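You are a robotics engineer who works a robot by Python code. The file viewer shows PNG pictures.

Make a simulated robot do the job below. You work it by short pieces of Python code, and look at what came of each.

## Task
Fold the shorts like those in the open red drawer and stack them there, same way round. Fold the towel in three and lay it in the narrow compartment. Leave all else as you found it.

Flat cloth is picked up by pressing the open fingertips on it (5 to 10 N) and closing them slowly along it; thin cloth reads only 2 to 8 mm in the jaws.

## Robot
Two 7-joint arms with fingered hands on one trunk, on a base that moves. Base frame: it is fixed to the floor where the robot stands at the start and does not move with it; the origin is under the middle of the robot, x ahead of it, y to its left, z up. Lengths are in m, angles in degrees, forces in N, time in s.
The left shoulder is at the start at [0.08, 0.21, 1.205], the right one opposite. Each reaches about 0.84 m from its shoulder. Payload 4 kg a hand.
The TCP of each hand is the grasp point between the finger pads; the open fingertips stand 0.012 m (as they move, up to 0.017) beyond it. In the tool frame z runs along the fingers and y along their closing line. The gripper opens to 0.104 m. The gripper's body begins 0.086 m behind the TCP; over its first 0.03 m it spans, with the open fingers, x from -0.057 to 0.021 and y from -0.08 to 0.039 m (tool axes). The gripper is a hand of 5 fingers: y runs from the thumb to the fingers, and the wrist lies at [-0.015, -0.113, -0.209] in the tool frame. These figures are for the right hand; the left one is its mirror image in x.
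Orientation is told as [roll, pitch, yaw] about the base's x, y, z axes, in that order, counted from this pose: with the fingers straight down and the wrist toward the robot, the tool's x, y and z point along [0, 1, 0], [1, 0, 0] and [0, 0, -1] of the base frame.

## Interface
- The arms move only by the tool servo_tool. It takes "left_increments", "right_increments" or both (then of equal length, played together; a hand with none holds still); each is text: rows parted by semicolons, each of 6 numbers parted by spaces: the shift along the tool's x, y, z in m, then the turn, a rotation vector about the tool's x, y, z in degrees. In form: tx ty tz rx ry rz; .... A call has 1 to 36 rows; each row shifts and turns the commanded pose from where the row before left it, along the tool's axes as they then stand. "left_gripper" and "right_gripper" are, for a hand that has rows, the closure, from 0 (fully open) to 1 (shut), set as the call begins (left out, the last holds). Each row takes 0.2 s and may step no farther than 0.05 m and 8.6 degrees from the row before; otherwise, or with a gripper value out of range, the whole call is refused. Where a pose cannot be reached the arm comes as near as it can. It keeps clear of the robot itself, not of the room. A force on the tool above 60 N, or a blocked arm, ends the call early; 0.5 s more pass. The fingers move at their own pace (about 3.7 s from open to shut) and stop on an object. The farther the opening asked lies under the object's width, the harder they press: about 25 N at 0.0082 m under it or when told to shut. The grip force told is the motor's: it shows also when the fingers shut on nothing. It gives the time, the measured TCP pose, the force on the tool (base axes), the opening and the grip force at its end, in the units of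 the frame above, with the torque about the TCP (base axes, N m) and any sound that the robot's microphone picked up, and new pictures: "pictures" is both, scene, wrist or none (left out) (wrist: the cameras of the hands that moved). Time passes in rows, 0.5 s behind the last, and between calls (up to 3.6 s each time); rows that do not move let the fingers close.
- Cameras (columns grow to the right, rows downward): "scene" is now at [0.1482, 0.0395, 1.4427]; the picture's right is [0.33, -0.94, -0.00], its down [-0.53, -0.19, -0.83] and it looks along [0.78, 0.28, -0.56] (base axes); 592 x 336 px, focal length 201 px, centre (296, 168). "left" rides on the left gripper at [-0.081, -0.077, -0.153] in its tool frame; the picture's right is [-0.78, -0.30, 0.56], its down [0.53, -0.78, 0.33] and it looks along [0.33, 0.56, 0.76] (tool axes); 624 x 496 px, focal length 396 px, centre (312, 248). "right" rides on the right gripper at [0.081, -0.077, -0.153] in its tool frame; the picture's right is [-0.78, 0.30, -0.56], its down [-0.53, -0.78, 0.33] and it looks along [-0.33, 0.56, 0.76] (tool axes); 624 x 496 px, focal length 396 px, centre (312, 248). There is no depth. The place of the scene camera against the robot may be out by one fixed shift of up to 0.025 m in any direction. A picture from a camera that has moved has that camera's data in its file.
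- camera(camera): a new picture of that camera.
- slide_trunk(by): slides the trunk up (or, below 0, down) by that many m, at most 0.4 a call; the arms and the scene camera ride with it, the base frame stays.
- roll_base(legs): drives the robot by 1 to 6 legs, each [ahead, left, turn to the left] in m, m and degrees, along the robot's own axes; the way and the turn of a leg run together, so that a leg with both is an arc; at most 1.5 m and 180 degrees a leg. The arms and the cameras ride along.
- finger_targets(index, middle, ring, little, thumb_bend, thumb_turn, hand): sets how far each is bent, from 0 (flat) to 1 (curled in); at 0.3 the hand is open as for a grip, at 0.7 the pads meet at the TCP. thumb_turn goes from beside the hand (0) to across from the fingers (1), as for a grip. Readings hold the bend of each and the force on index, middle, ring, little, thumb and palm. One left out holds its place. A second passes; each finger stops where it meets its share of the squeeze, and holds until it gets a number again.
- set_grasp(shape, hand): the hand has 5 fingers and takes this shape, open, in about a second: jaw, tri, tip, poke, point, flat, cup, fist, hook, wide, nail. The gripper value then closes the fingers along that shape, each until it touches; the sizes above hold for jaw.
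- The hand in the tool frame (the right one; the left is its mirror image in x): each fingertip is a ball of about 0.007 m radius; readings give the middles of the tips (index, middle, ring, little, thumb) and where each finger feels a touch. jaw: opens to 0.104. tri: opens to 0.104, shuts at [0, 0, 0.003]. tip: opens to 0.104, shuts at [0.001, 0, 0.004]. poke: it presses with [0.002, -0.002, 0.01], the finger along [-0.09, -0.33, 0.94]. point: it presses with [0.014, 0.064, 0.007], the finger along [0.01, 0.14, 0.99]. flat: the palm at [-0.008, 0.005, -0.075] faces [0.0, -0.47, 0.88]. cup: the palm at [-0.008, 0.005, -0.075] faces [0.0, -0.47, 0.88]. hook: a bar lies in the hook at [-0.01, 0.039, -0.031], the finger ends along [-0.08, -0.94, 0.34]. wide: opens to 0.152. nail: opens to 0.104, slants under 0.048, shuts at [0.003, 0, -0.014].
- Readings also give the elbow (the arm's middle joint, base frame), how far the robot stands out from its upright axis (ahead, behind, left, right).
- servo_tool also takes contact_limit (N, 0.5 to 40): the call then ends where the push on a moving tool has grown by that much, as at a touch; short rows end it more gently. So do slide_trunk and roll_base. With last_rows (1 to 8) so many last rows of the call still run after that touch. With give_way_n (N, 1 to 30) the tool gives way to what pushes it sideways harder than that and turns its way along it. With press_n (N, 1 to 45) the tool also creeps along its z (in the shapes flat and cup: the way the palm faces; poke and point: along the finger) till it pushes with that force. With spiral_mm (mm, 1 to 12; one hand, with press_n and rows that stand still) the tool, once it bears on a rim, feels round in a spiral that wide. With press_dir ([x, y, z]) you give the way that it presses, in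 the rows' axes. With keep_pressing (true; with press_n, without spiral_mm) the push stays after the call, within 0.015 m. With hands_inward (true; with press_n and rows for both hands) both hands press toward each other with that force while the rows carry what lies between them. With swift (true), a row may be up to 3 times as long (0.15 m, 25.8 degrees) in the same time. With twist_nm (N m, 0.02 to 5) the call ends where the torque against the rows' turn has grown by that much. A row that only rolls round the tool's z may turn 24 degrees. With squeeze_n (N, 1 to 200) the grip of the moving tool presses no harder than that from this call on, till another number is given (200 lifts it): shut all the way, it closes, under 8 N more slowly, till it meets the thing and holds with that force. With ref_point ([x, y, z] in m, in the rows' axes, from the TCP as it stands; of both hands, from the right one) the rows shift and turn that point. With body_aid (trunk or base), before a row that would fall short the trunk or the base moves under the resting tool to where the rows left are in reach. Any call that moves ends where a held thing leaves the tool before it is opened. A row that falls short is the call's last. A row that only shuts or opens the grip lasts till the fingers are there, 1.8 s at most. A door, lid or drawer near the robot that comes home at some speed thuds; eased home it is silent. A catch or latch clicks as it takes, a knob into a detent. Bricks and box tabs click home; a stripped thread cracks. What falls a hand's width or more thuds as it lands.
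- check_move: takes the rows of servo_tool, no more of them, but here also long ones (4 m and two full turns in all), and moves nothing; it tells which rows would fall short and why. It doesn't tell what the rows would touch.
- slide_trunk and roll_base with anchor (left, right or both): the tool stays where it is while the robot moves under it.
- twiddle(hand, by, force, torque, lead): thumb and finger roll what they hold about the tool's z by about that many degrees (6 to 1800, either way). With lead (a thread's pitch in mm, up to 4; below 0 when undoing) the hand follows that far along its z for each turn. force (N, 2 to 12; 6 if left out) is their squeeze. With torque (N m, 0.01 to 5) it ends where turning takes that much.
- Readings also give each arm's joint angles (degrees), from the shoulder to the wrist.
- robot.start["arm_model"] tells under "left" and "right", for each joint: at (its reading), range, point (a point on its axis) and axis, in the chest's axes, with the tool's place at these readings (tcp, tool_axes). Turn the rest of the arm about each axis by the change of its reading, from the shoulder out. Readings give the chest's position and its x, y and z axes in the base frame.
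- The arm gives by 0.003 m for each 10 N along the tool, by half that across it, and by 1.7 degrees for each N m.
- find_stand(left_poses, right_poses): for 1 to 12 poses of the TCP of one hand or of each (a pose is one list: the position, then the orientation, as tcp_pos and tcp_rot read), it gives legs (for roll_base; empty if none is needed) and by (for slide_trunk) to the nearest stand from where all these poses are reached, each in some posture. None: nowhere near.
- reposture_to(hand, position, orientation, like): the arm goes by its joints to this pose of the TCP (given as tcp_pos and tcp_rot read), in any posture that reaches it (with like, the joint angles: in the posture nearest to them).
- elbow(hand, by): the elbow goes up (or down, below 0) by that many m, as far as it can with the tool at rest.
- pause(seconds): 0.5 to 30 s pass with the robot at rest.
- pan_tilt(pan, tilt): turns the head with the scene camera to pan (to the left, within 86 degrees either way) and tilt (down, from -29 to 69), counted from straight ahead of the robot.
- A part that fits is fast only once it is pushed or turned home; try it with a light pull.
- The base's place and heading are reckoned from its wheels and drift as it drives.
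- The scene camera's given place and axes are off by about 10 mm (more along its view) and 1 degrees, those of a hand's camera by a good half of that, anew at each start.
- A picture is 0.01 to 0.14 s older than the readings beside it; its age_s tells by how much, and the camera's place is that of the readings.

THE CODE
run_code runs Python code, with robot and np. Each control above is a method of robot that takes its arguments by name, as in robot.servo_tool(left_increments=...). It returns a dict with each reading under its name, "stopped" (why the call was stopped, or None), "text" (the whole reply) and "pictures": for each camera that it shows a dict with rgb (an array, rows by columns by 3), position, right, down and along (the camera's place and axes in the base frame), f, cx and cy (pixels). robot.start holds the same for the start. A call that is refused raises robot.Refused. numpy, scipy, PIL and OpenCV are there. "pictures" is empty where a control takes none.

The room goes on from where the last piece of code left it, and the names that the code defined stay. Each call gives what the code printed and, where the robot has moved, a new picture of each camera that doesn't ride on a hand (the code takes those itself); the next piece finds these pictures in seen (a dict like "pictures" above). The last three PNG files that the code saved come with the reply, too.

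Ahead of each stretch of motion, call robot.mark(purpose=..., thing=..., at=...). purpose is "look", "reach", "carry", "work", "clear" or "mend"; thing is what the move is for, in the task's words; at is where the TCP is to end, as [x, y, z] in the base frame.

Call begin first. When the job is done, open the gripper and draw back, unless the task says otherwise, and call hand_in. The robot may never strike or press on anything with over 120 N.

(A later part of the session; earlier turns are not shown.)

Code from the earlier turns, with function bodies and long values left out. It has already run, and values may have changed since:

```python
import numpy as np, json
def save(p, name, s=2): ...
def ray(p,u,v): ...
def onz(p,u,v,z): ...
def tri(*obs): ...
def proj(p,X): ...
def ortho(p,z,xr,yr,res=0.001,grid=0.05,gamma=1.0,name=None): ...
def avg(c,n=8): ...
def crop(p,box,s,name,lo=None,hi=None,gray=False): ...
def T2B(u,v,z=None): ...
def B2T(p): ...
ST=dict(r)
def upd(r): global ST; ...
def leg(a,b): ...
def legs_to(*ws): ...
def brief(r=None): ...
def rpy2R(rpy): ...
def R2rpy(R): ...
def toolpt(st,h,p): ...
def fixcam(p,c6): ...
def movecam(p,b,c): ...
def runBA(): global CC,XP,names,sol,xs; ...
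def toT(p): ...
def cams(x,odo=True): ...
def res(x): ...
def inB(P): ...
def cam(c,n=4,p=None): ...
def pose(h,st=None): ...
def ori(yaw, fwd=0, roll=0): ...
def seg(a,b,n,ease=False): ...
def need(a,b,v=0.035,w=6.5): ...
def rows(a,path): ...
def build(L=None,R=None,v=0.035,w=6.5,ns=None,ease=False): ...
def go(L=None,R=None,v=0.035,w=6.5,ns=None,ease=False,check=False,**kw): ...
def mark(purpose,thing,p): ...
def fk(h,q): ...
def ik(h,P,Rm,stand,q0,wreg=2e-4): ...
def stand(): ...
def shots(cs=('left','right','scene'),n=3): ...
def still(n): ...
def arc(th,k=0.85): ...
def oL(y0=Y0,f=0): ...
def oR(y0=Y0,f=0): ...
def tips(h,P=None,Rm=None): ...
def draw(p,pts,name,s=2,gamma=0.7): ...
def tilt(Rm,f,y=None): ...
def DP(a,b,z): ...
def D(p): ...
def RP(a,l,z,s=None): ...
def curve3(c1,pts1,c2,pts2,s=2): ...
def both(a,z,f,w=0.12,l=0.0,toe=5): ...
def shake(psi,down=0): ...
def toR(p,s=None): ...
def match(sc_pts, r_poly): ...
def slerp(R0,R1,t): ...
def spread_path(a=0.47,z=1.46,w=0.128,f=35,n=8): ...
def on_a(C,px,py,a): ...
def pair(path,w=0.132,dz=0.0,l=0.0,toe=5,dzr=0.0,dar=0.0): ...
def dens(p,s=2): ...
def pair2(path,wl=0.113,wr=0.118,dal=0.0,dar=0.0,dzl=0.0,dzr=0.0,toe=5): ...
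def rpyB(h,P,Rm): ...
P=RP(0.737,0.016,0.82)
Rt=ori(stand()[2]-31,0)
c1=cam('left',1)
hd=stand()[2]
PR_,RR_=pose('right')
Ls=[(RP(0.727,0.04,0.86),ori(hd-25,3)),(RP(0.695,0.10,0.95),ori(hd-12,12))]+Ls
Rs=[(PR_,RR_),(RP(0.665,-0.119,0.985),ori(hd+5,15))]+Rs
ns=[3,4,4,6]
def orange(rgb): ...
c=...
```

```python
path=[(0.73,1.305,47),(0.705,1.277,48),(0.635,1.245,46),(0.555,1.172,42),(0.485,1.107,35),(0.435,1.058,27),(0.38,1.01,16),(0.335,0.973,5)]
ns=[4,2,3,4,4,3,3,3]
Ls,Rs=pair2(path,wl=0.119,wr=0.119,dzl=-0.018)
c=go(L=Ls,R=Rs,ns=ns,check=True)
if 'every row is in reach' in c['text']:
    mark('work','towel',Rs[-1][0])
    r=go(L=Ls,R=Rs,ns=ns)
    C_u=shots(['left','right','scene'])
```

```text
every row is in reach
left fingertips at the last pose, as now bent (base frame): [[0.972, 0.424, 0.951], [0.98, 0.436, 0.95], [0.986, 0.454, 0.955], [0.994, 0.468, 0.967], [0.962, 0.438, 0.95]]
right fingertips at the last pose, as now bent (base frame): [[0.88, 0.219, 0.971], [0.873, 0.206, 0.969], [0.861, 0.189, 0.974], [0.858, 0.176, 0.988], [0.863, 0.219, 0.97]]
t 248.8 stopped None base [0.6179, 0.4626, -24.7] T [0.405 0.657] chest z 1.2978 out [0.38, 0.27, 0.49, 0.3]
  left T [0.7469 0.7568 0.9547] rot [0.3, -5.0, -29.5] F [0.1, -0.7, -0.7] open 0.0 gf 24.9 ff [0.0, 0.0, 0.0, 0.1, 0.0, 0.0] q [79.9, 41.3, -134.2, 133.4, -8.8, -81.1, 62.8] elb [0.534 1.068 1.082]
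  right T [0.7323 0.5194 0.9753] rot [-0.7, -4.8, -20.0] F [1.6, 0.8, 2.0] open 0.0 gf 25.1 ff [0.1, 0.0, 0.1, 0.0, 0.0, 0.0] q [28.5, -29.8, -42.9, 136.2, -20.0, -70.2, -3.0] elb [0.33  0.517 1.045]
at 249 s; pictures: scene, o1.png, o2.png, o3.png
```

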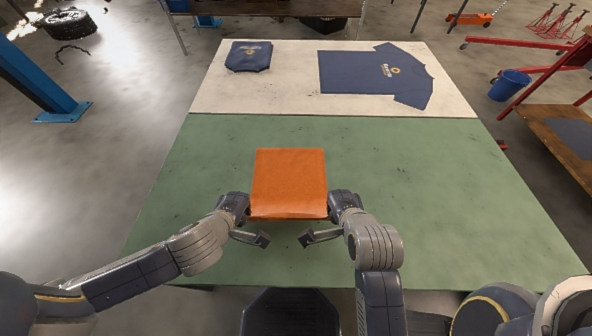

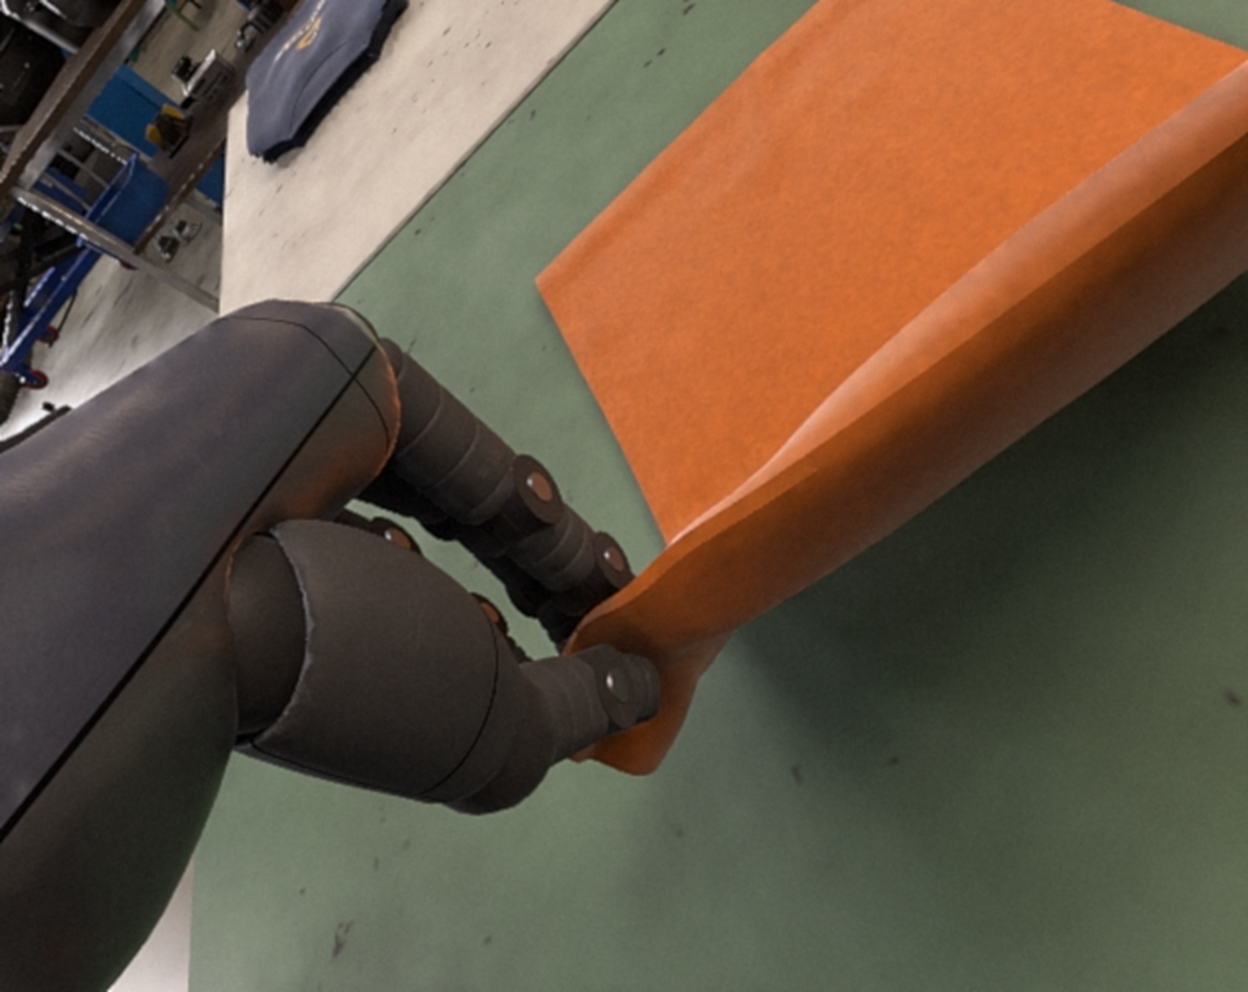

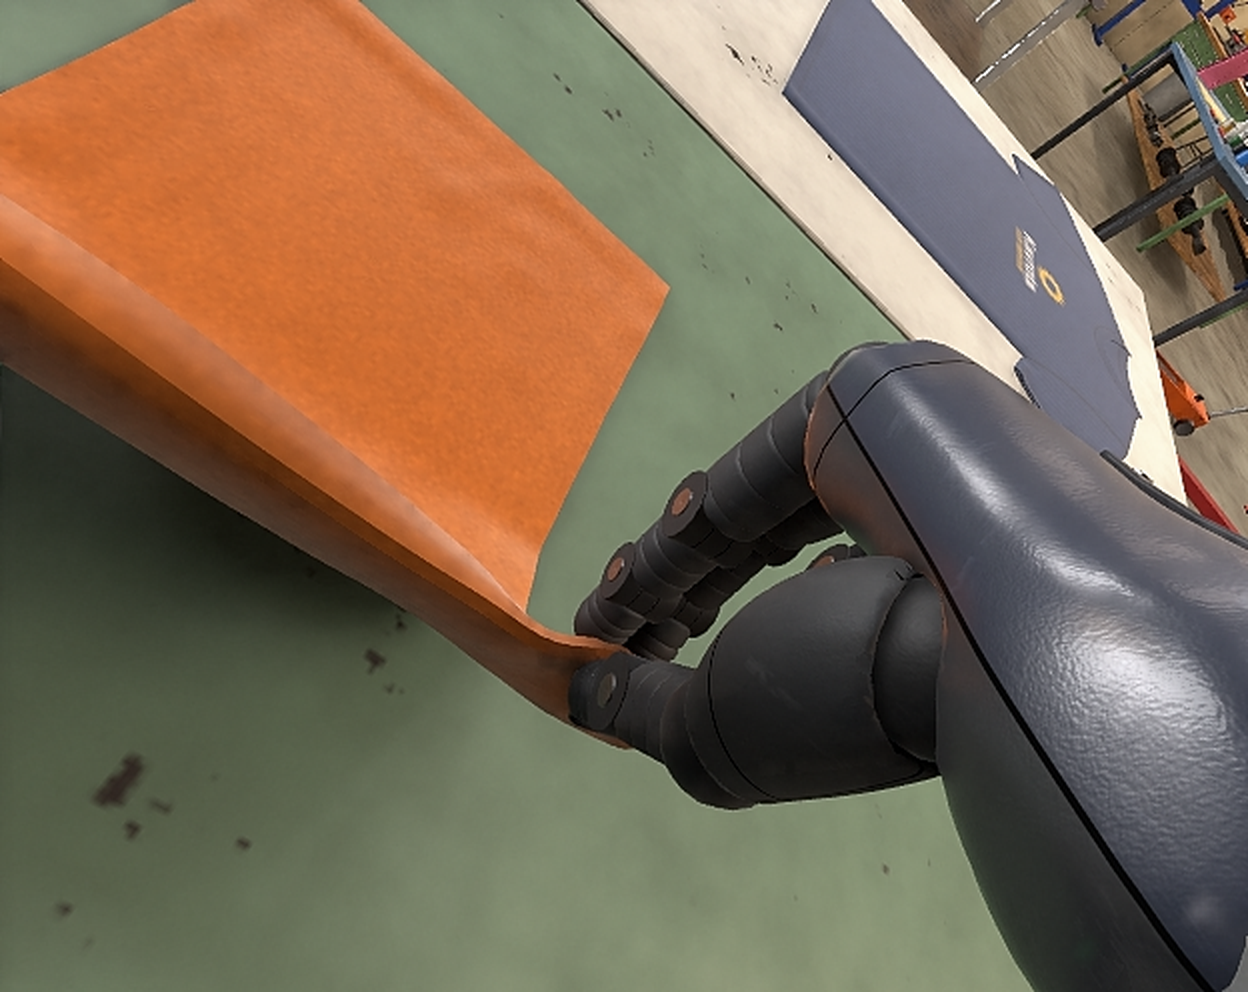

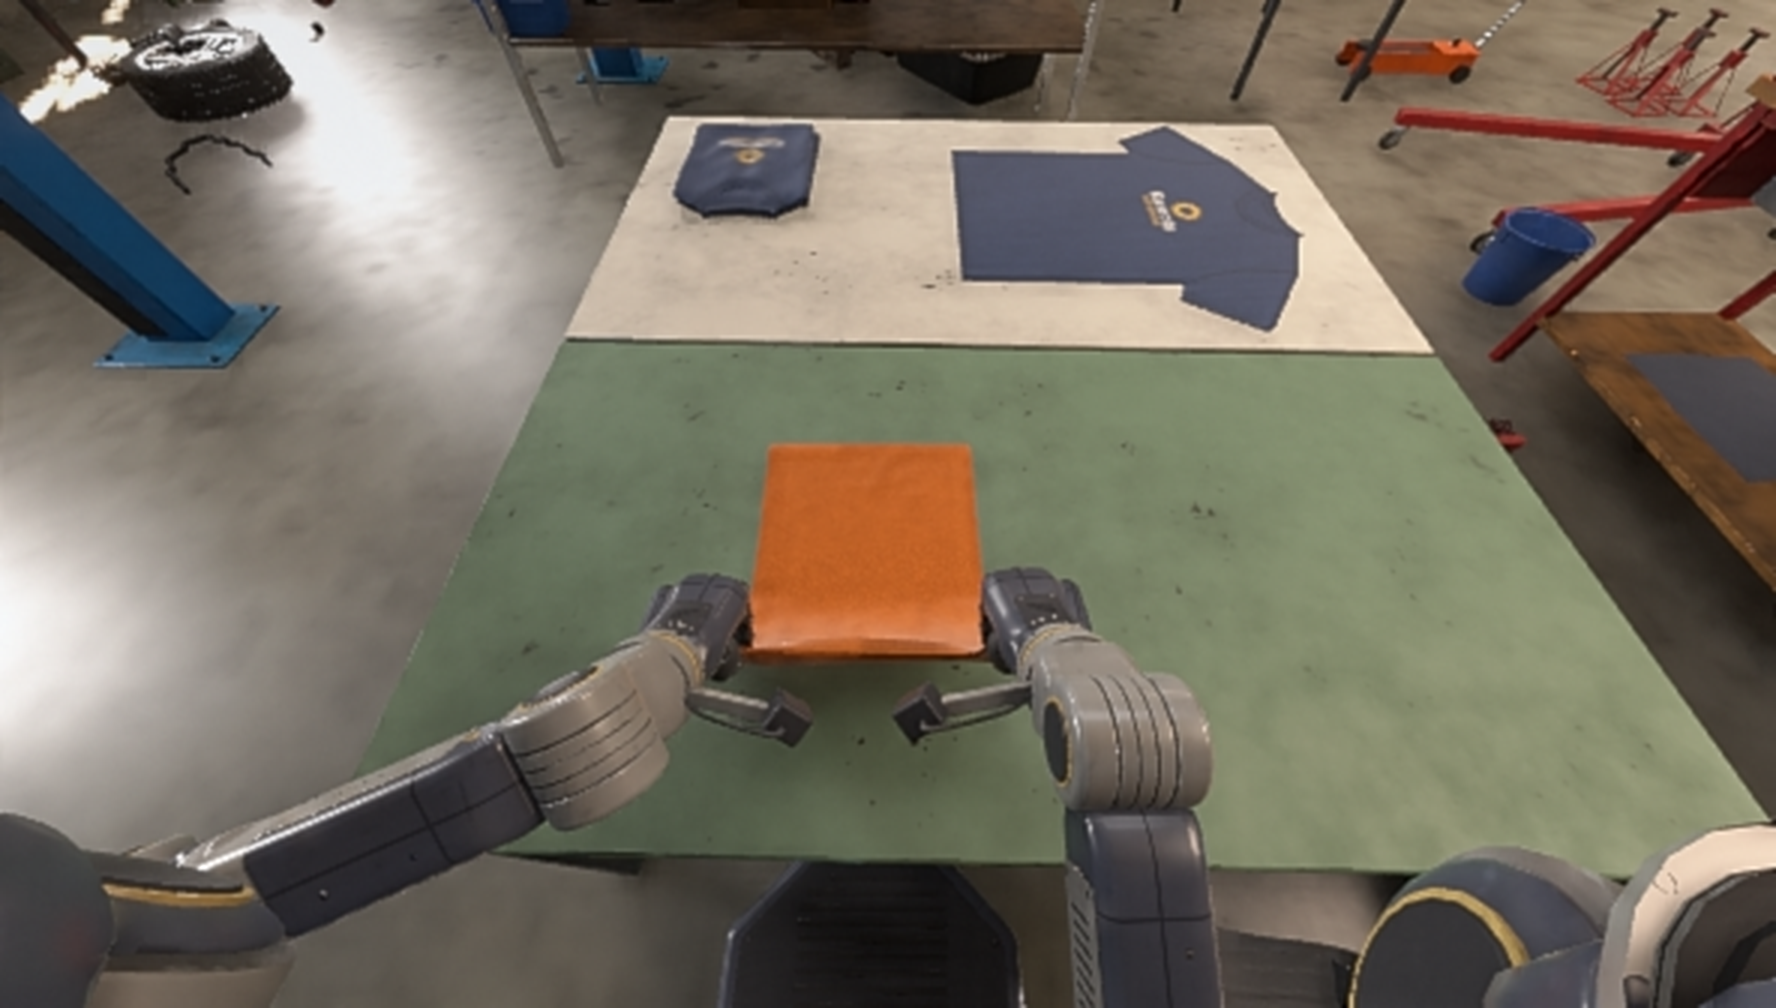

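```python
Cl,Cr,Cs=C_u['left'],C_u['right'],C_u['scene']
z=0.80
print('FL', toR(onz(Cl,535/2,281/2,z)), toR(onz(Cs,770/3,445/3,z)))
print('FR', toR(onz(Cr,670/2,289/2,z)), toR(onz(Cs,970/3,445/3,z)))
print('left edge', toR(onz(Cl,665/2,543/2,z)), toR(onz(Cs,753/3,575/3,z)), toR(onz(Cr,0,93/2,z)), toR(onz(Cr,195/2,2/2,z)))
print('right edge', toR(onz(Cr,541/2,550/2,z)), toR(onz(Cs,982/3,575/3,z)), toR(onz(Cl,1113/2,2/2,z)), toR(onz(Cl,1247/2,52/2,z)))
print(toR(tri((Cl,535/2,281/2),(Cs,770/3,445/3))[0]), toR(tri((Cr,670/2,289/2),(Cs,970/3,445/3))[0]))
print(toR(pose('left')[0]),toR(pose('right')[0]))
```

```text
FL [0.712 0.156 0.8  ] [0.712 0.158 0.8  ]
FR [ 0.715 -0.143  0.8  ] [ 0.716 -0.142  0.8  ]
left edge [0.463 0.154 0.8  ] [0.494 0.155 0.8  ] [0.489 0.154 0.8  ] [0.613 0.156 0.8  ]
right edge [ 0.468 -0.146  0.8  ] [ 0.497 -0.143  0.8  ] [ 0.548 -0.149  0.8  ] [ 0.477 -0.15   0.8  ]
[0.713 0.157 0.799] [ 0.717 -0.143  0.799]
[0.335 0.119 0.955] [ 0.334 -0.119  0.975]
at 249 s; pictures: none, as the robot has not moved
```

```python
path=[(0.375,0.958,-5),(0.43,0.928,-15),(0.48,0.885,-23),(0.511,0.842,-27)]
offs=[(-0.004,-0.016),(-0.01,-0.012),(-0.015,-0.006),(-0.017,0.0)]
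Ls=[];Rs=[]
for p,(da,dz) in zip(path,offs):
    a_,b_=pair2([p],wl=0.121,wr=0.118,dal=da,dzl=dz); Ls+=a_; Rs+=b_
ns=[2,3,3,3]
c=go(L=Ls,R=Rs,ns=ns,check=True)
if 'every row is in reach' in c['text']:
    mark('work','towel',Rs[-1][0])
    r=go(L=Ls,R=Rs,ns=ns)
    C_v=shots(['left','right','scene'])
```

```text
every row is in reach
left fingertips at the last pose, as now bent (base frame): [[1.114, 0.361, 0.838], [1.121, 0.373, 0.836], [1.131, 0.389, 0.841], [1.145, 0.401, 0.851], [1.107, 0.373, 0.845]]
right fingertips at the last pose, as now bent (base frame): [[1.037, 0.148, 0.836], [1.031, 0.135, 0.835], [1.022, 0.117, 0.841], [1.025, 0.101, 0.85], [1.022, 0.147, 0.844]]
t 251.6 stopped None base [0.6179, 0.4626, -24.7] T [0.405 0.657] chest z 1.2976 out [0.59, 0.27, 0.41, 0.35]
  left T [0.9056 0.7493 0.8429] rot [-2.3, 26.7, -30.6] F [-0.8, -0.9, -1.5] open 0.0 gf 25.5 ff [0.0, 0.0, 0.1, 0.1, 0.0, 0.1] q [30.7, 44.9, -75.0, 71.7, 39.2, -77.3, 32.0] elb [0.676 0.975 1.081]
  right T [0.9089 0.5113 0.8424] rot [2.7, 27.0, -18.7] F [0.2, 2.1, 2.4] open 0.0 gf 25.1 ff [0.1, 0.0, 0.0, 0.0, 0.0, 0.0] q [17.9, 36.7, -47.9, 66.4, 25.1, -82.3, 20.3] elb [0.626 0.368 1.049]
at 252 s; pictures: scene, o1.png, o2.png, o3.png
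```

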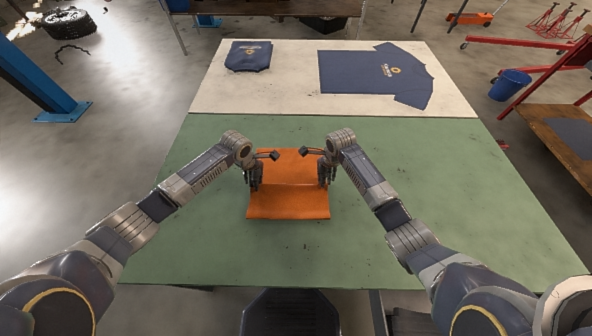

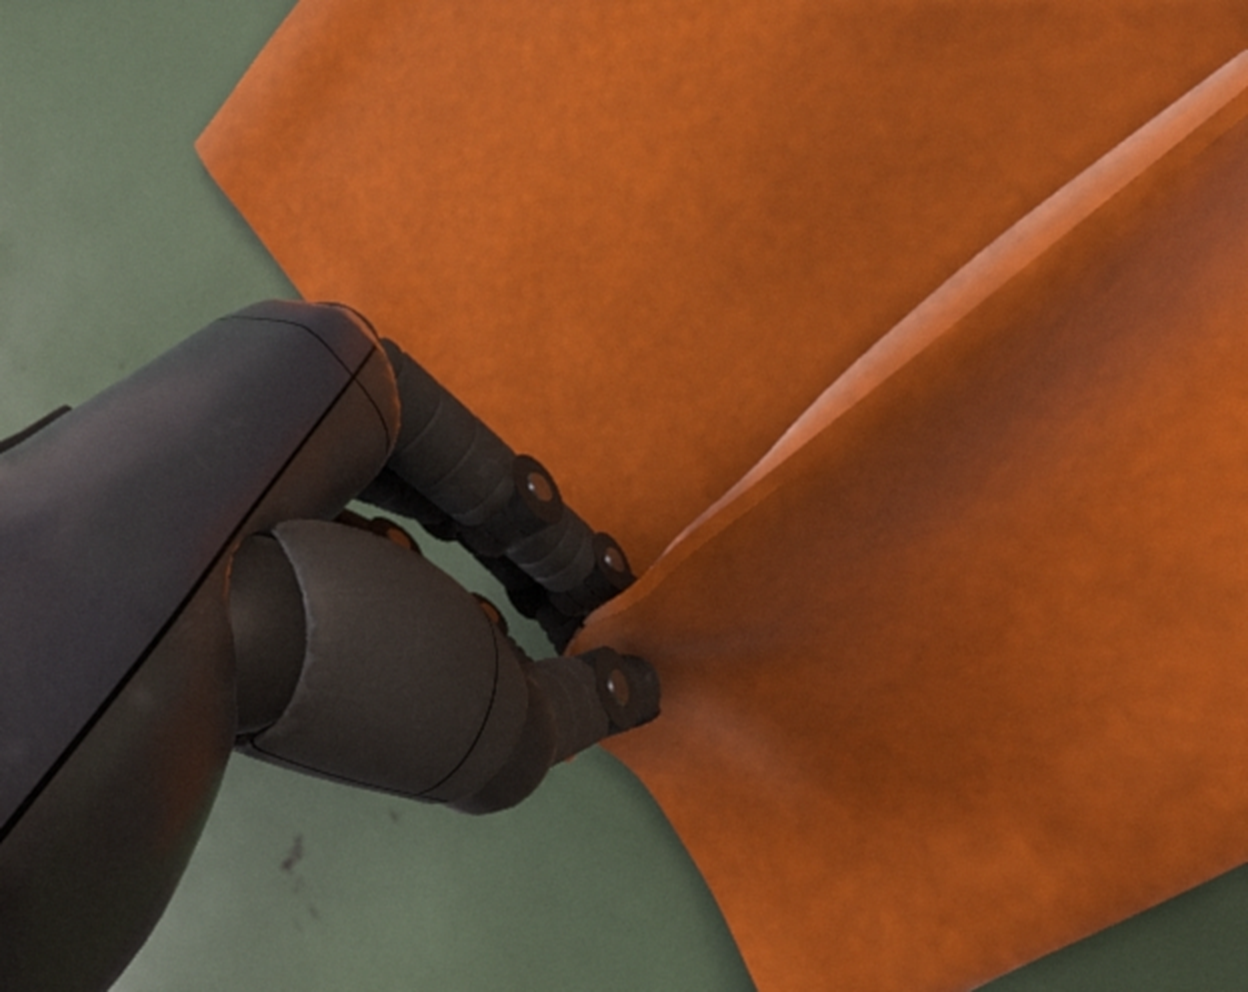

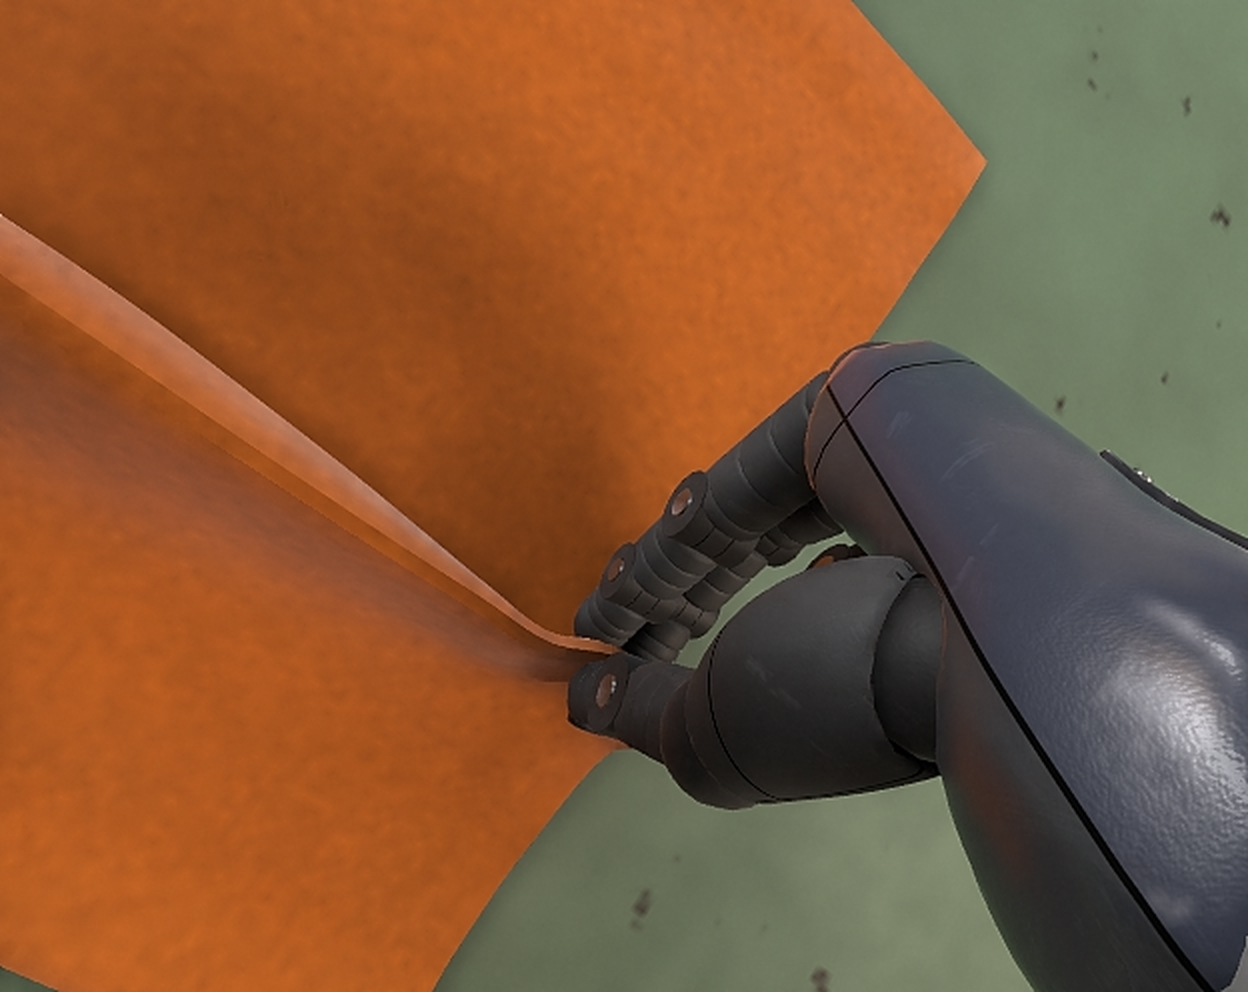

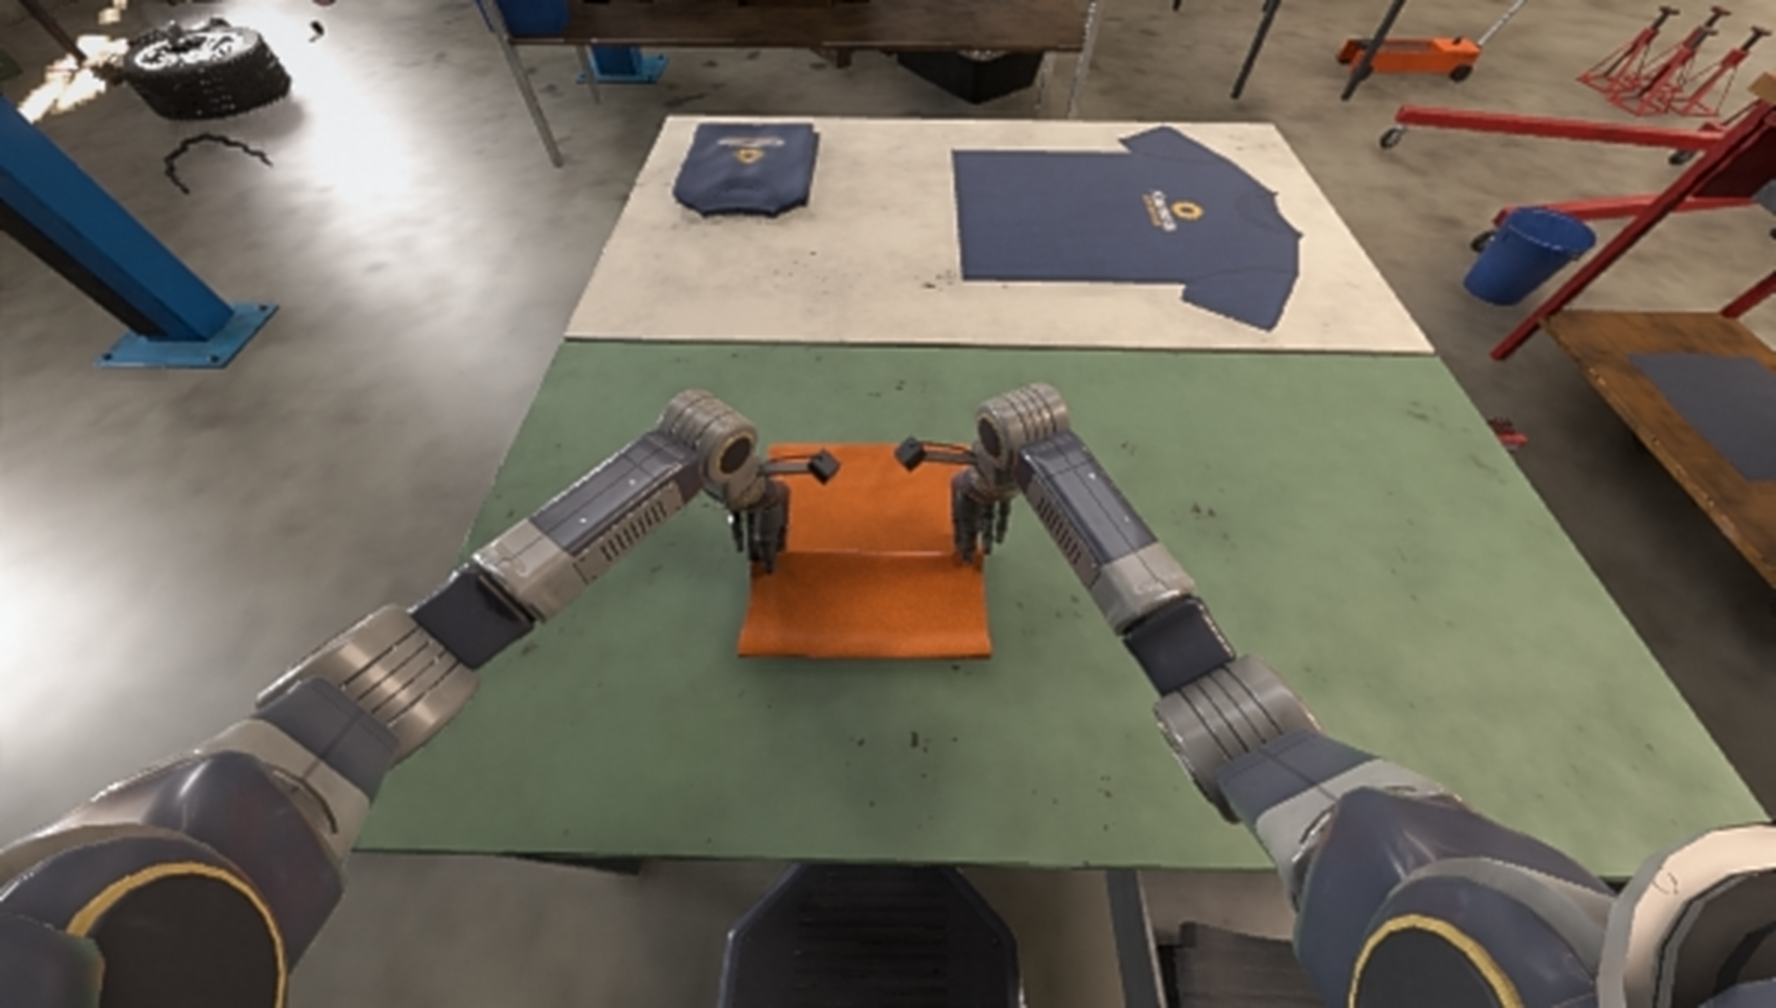

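```python
Cl,Cr,Cs=C_v['left'],C_v['right'],C_v['scene']
print('fold', toR(onz(Cs,739/3,656/3,0.808)), toR(onz(Cs,991/3,657/3,0.808)), toR(onz(Cl,975/2,990/2,0.808)), toR(onz(Cl,1247/2,862/2,0.808)), toR(onz(Cr,0,966/2,0.808)))
print('far', toR(onz(Cl,194/2,146/2,0.80)), toR(onz(Cr,987/2,161/2,0.80)))
Ls,Rs=pair2([(0.511,0.836,-26),(0.511,0.838,-26),(0.516,0.85,-24)],wl=0.121,wr=0.118,dal=-0.017)
mark('clear','towel',Rs[-1][0])
r=go(L=Ls,R=Rs,ns=[2,4,3],left_gripper=0.45,right_gripper=0.45)
C_w=shots(['left','right','scene'])
```

```text
fold [0.383 0.154 0.808] [ 0.385 -0.144  0.808] [0.374 0.112 0.808] [0.372 0.045 0.808] [ 0.374 -0.053  0.808]
far [0.713 0.159 0.8  ] [ 0.717 -0.141  0.8  ]
t 253.8 stopped None base [0.6179, 0.4626, -24.7] T [0.405 0.657] chest z 1.2976 out [0.59, 0.27, 0.41, 0.35]
  left T [0.9109 0.7505 0.8495] rot [-2.1, 24.1, -29.9] F [0.4, 0.6, -1.6] open 0.0581 gf 0.0 ff [0.0, 0.0, 0.0, 0.0, 0.0, 0.0] q [32.1, 44.3, -75.1, 74.2, 37.0, -76.7, 33.1] elb [0.67  0.978 1.079]
  right T [0.9142 0.5099 0.8493] rot [2.0, 23.8, -19.5] F [-1.0, 0.2, 1.1] open 0.0564 gf 0.0 ff [0.1, 0.1, 0.0, 0.0, 0.1, 0.0] q [19.0, 35.5, -48.2, 69.6, 22.6, -81.4, 21.2] elb [0.62  0.367 1.046]
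at 254 s; pictures: scene, o1.png, o2.png, o3.png
```

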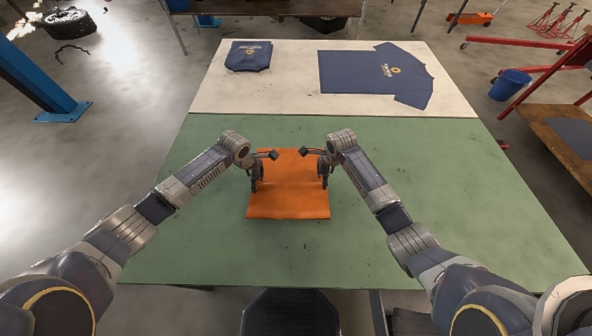

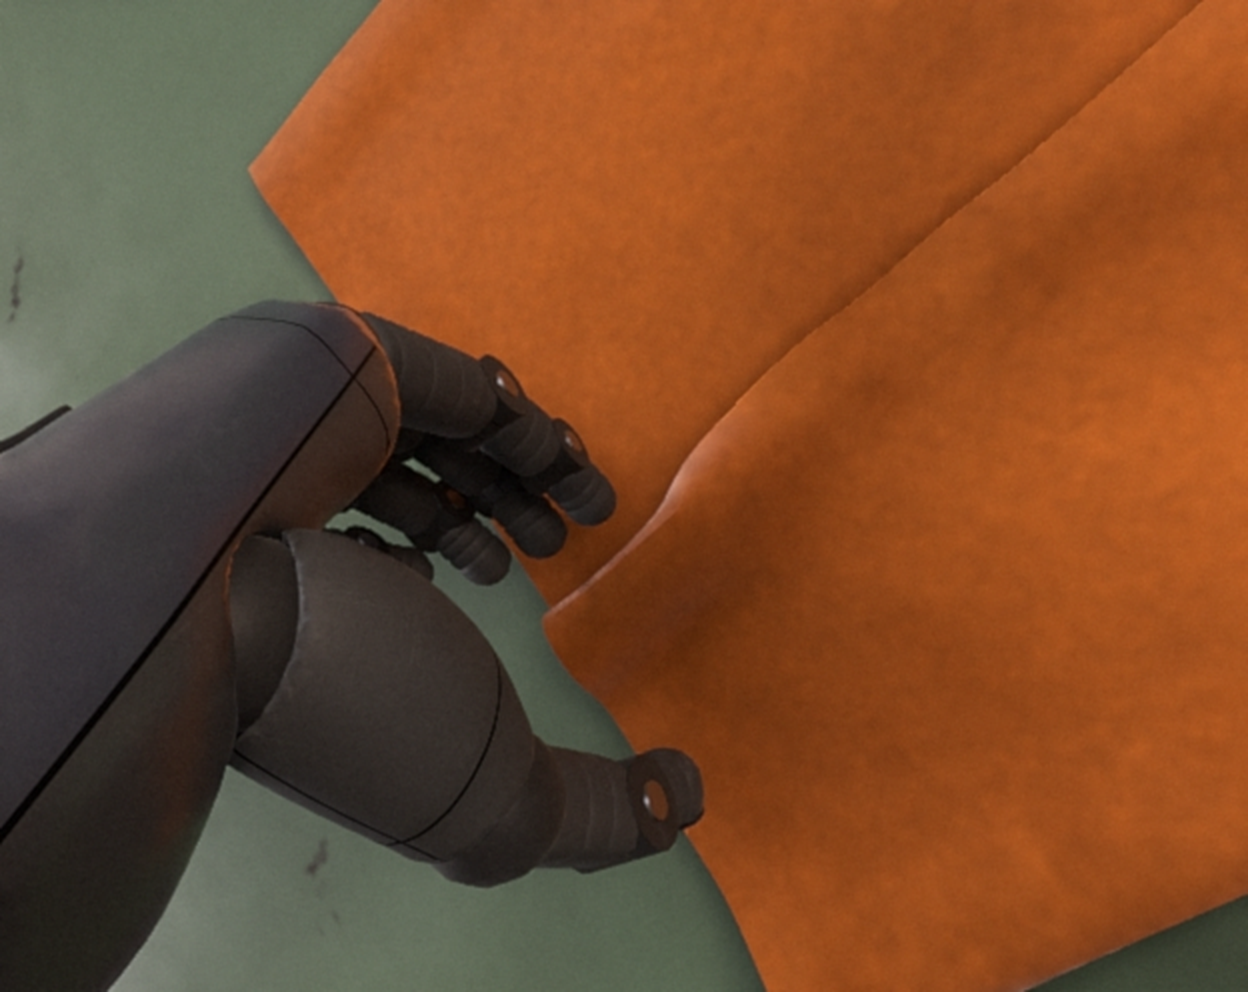

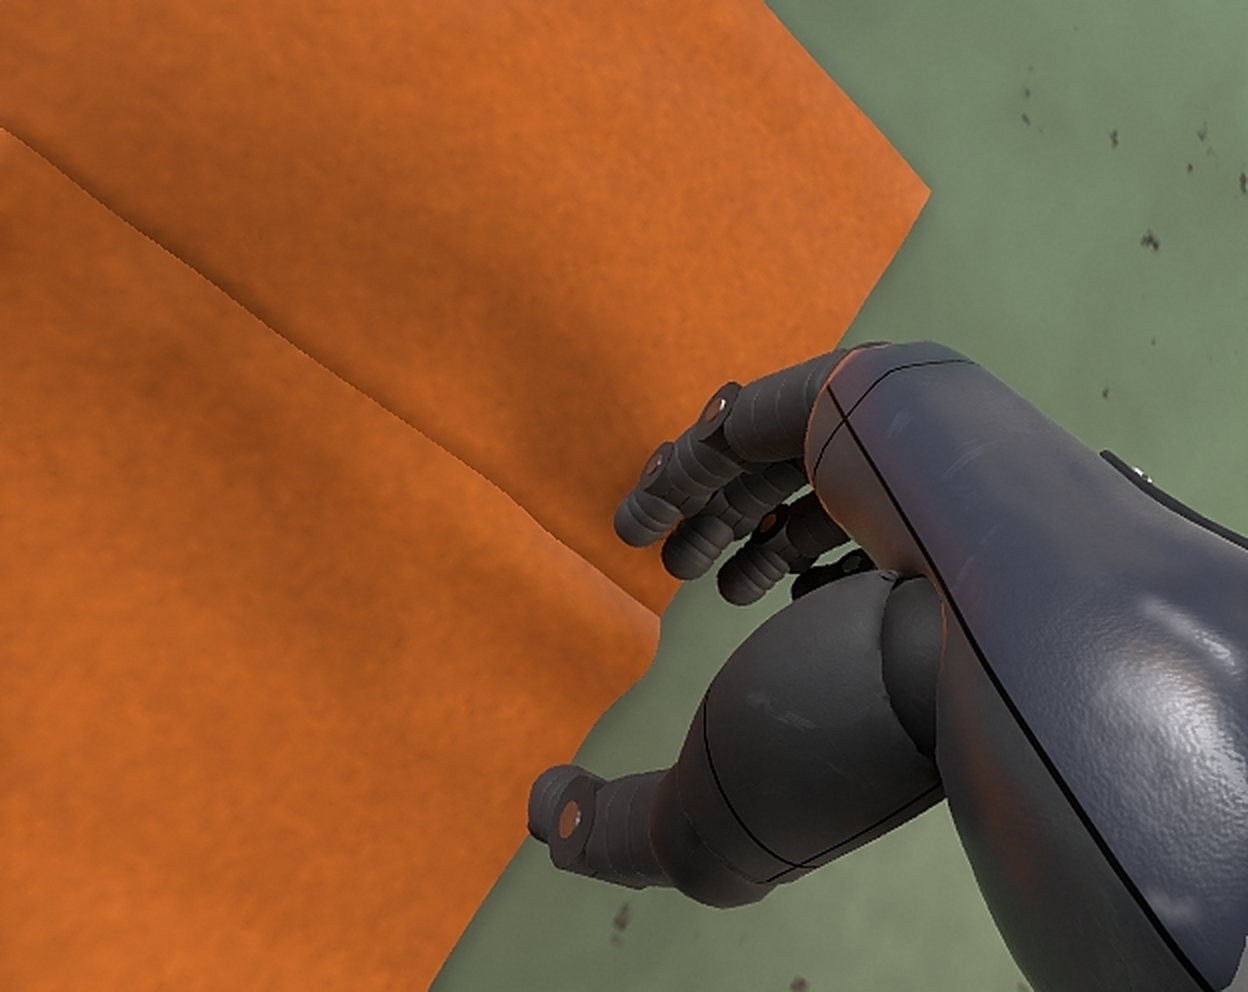

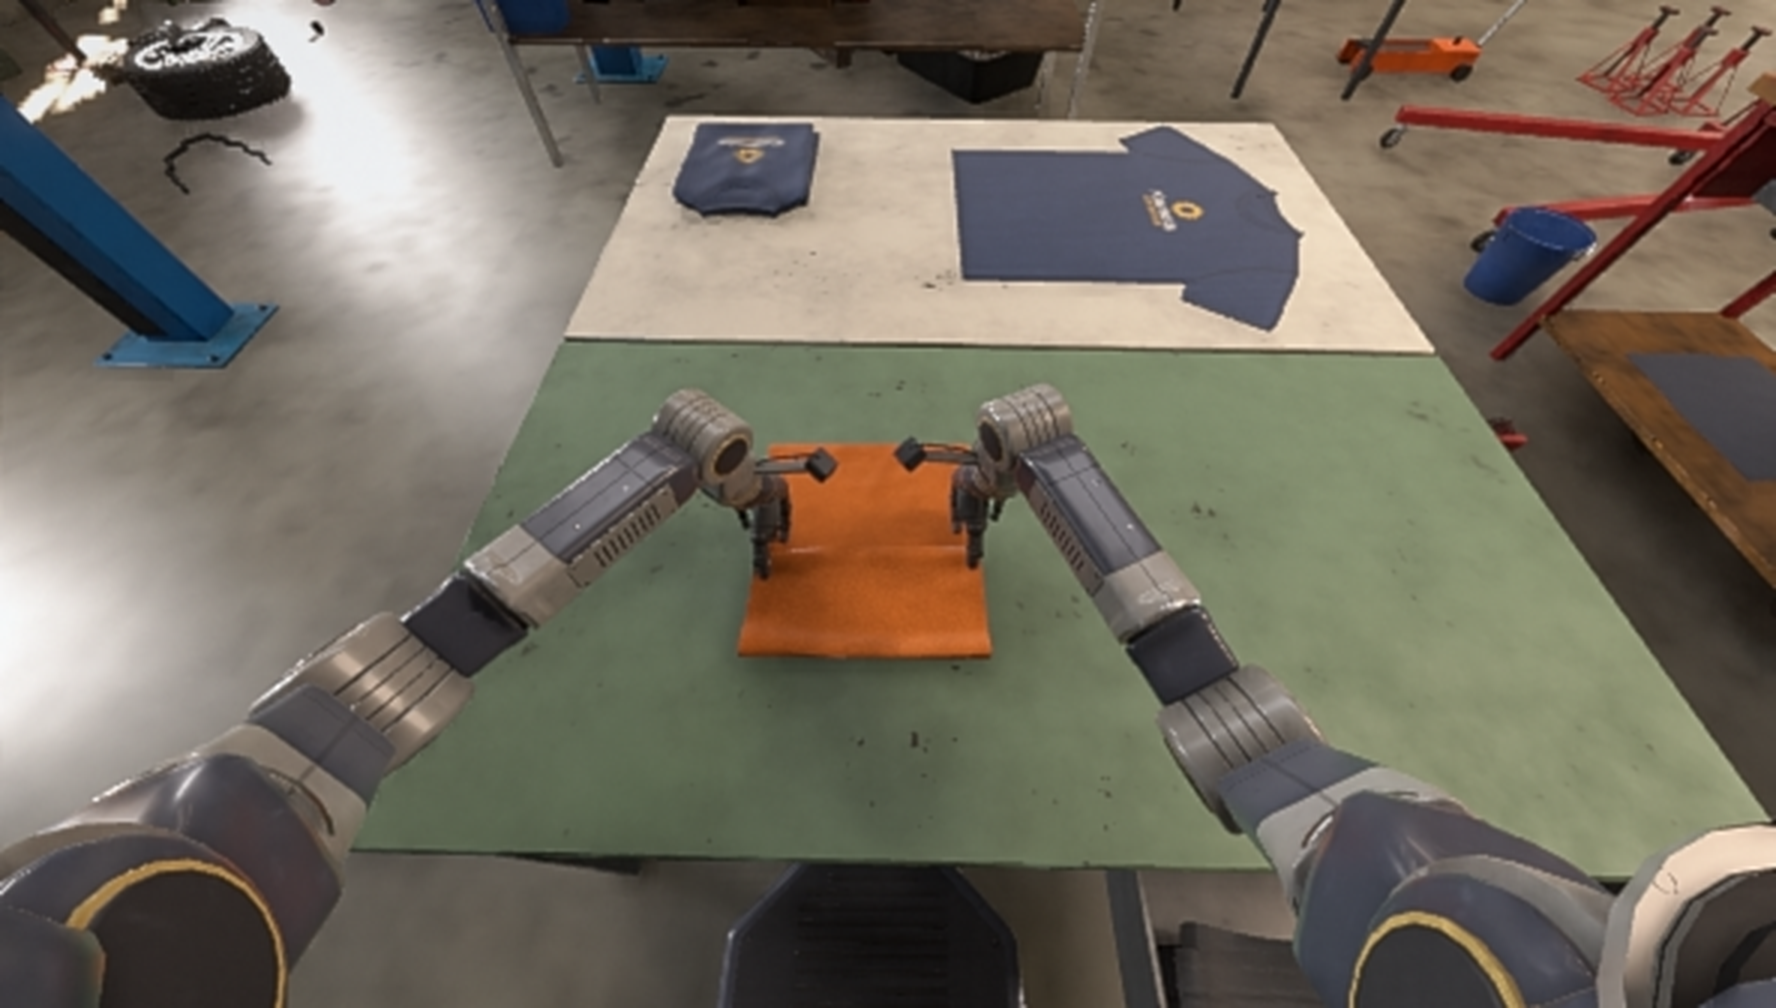

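```python
Cl=cam('left',4); Cr=cam('right',4); Cs=cam('scene',8)
crop(Cl,(250,160,430,380),5,'o1.png')
for x,y in [(545,620),(600,575),(660,508),(700,440),(770,368),(900,260),(1050,135),(1200,2)]:
    print('L',[toR(onz(Cl,x/2,y/2,z)) for z in (0.808,0.82)])
for x,y in [(660,618),(510,495),(300,350),(150,237),(0,128)]:
    print('R',[toR(onz(Cr,x/2,y/2,z)) for z in (0.808,0.82)])
for x,y in [(545,620),(570,675),(615,720),(690,835),(765,990)]:
    print('Lside',[toR(onz(Cl,x/2,y/2,z)) for z in (0.808,0.82)])
crop(Cs,(235,140,340,230),10,'o2.png')
```

```text
L [array([0.516, 0.154, 0.808]), array([0.514, 0.148, 0.82 ])]
L [array([0.517, 0.132, 0.808]), array([0.515, 0.127, 0.82 ])]
L [array([0.521, 0.106, 0.808]), array([0.519, 0.102, 0.82 ])]
L [array([0.529, 0.085, 0.808]), array([0.526, 0.083, 0.82 ])]
L [array([0.532, 0.059, 0.808]), array([0.529, 0.058, 0.82 ])]
L [array([0.532, 0.018, 0.808]), array([0.529, 0.019, 0.82 ])]
L [array([ 0.532, -0.024,  0.808]), array([ 0.529, -0.02 ,  0.82 ])]
L [array([ 0.534, -0.062,  0.808]), array([ 0.531, -0.056,  0.82 ])]
R [array([ 0.534, -0.14 ,  0.808]), array([ 0.532, -0.135,  0.82 ])]
R [array([ 0.536, -0.082,  0.808]), array([ 0.534, -0.08 ,  0.82 ])]
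R [array([ 0.533, -0.017,  0.808]), array([ 0.531, -0.019,  0.82 ])]
R [array([0.532, 0.024, 0.808]), array([0.531, 0.02 , 0.82 ])]
R [array([0.532, 0.059, 0.808]), array([0.53 , 0.054, 0.82 ])]
Lside [array([0.516, 0.154, 0.808]), array([0.514, 0.148, 0.82 ])]
Lside [array([0.499, 0.157, 0.808]), array([0.498, 0.151, 0.82 ])]
Lside [array([0.481, 0.153, 0.808]), array([0.481, 0.147, 0.82 ])]
Lside [array([0.445, 0.153, 0.808]), array([0.447, 0.147, 0.82 ])]
Lside [array([0.402, 0.16 , 0.808]), array([0.407, 0.153, 0.82 ])]
at 254 s; pictures: o1.png, o2.png
```

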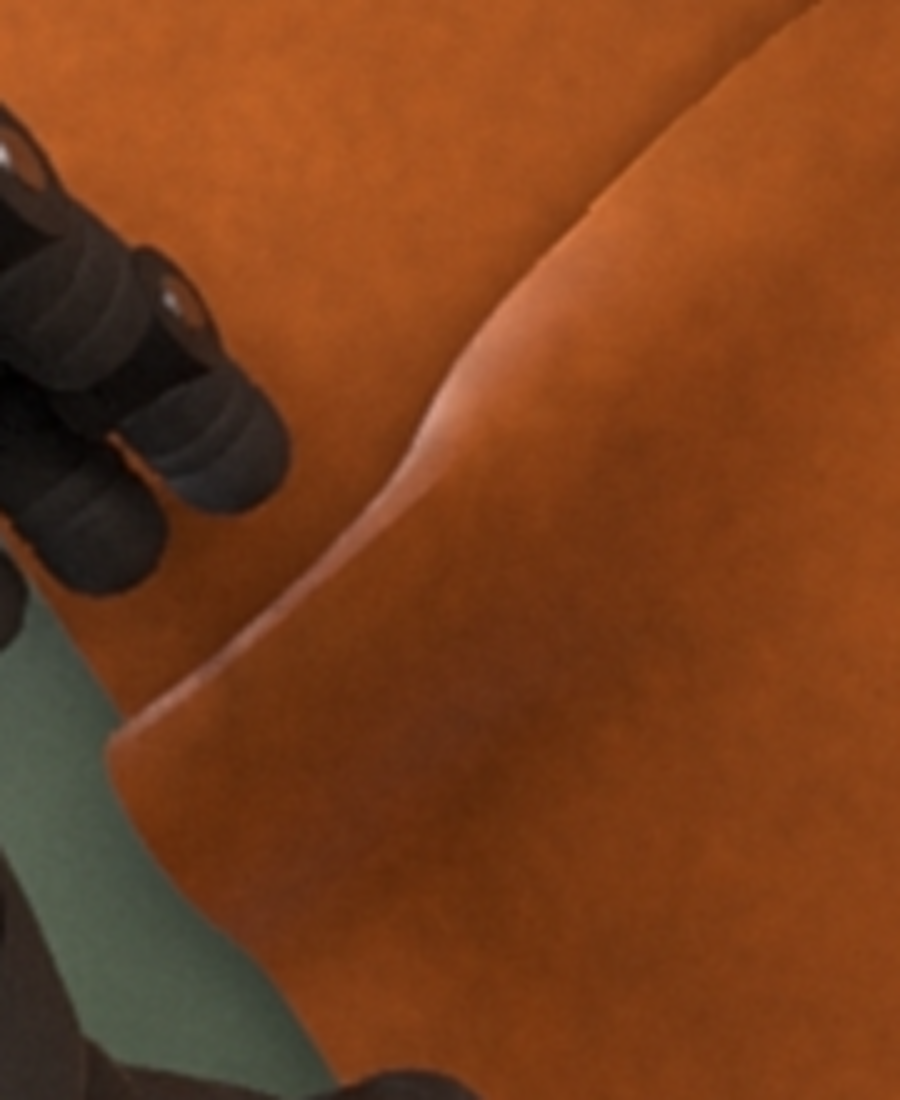

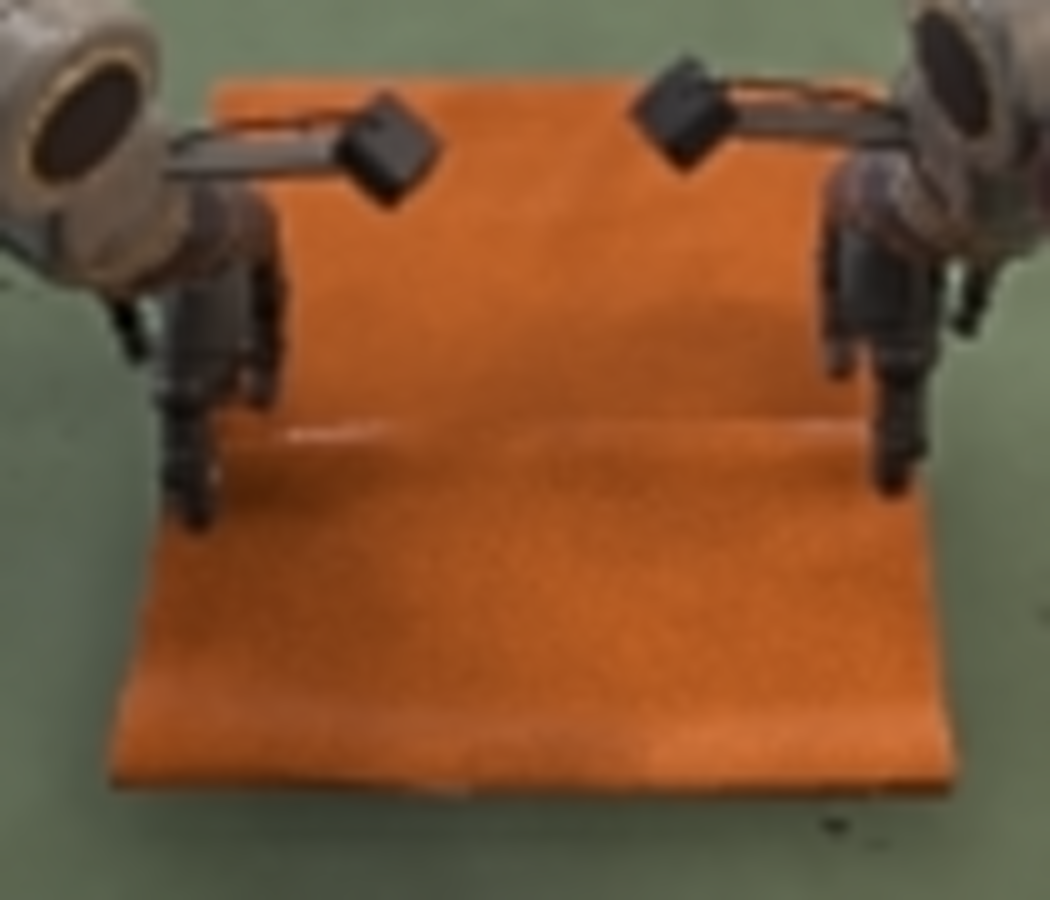

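```python
path=[(0.55,0.878,-17),(0.64,0.888,-6),(0.692,0.862,-1),(0.698,0.821,-1)]
ns=[2,3,3,3]
Ls,Rs=pair2(path,wl=0.130,wr=0.114,dar=0.003,toe=3)
Ls[0]=(RP(0.535,0.125,0.878),Ls[0][1])
c=go(L=Ls,R=Rs,ns=ns,check=True)
if 'every row is in reach' in c['text']:
    mark('reach','towel',RP(0.701,-0.114,0.813))
    r=go(L=Ls,R=Rs,ns=ns,left_gripper=0.51,right_gripper=0.51)
    r=upd(robot.servo_tool(left_increments=still(5),right_increments=still(5),press_n=6)); brief()
    C_x=shots(['left','right','scene'])
```

```text
every row is in reach
left fingertips at the last pose, as now bent (base frame): [[1.335, 0.267, 0.817], [1.343, 0.282, 0.817], [1.351, 0.296, 0.821], [1.36, 0.309, 0.832], [1.273, 0.306, 0.819]]
right fingertips at the last pose, as now bent (base frame): [[1.243, 0.059, 0.817], [1.237, 0.043, 0.817], [1.231, 0.028, 0.821], [1.227, 0.013, 0.833], [1.174, 0.08, 0.819]]
t 257.2 stopped None base [0.6179, 0.4626, -24.7] T [0.405 0.657] chest z 1.2978 out [0.77, 0.27, 0.34, 0.3]
  left T [1.1092 0.7478 0.821 ] rot [-0.2, 1.1, -27.9] F [-0.3, -0.1, -1.8] open 0.0507 gf 0.1 ff [0.0, 0.1, 0.0, 0.0, 0.0, 0.0] q [8.3, 55.5, -64.9, 28.9, 36.5, -36.9, 26.0] elb [0.739 0.901 1.121]
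  right T [1.0993 0.5045 0.8217] rot [0.2, 1.2, -21.6] F [-0.9, 0.7, 1.6] open 0.051 gf 0.0 ff [0.0, 0.0, 0.0, 0.1, 0.1, 0.1] q [0.8, 53.3, -42.2, 24.9, 22.1, -38.3, 20.4] elb [0.705 0.412 1.107]
t 258.7 stopped None base [0.6179, 0.4626, -24.7] T [0.405 0.657] chest z 1.2979 out [0.77, 0.27, 0.33, 0.29]
  left T [1.1106 0.7468 0.8125] rot [-0.2, 1.0, -28.0] F [0.3, 1.0, 8.2] open 0.0513 gf 0.1 ff [0.7, 0.1, 0.1, 0.0, 0.1, 0.1] q [6.2, 55.7, -64.0, 24.8, 37.8, -34.6, 24.3] elb [0.741 0.892 1.122]
  right T [1.0986 0.5049 0.8155] rot [0.2, 1.2, -21.6] F [0.1, 1.3, 1.6] open 0.051 gf 0.0 ff [0.0, 0.0, 0.0, 0.1, 0.0, 0.0] q [-0.2, 53.7, -41.9, 22.4, 22.6, -36.6, 19.9] elb [0.706 0.417 1.108]
at 259 s; pictures: scene, o1.png, o2.png, o3.png
```

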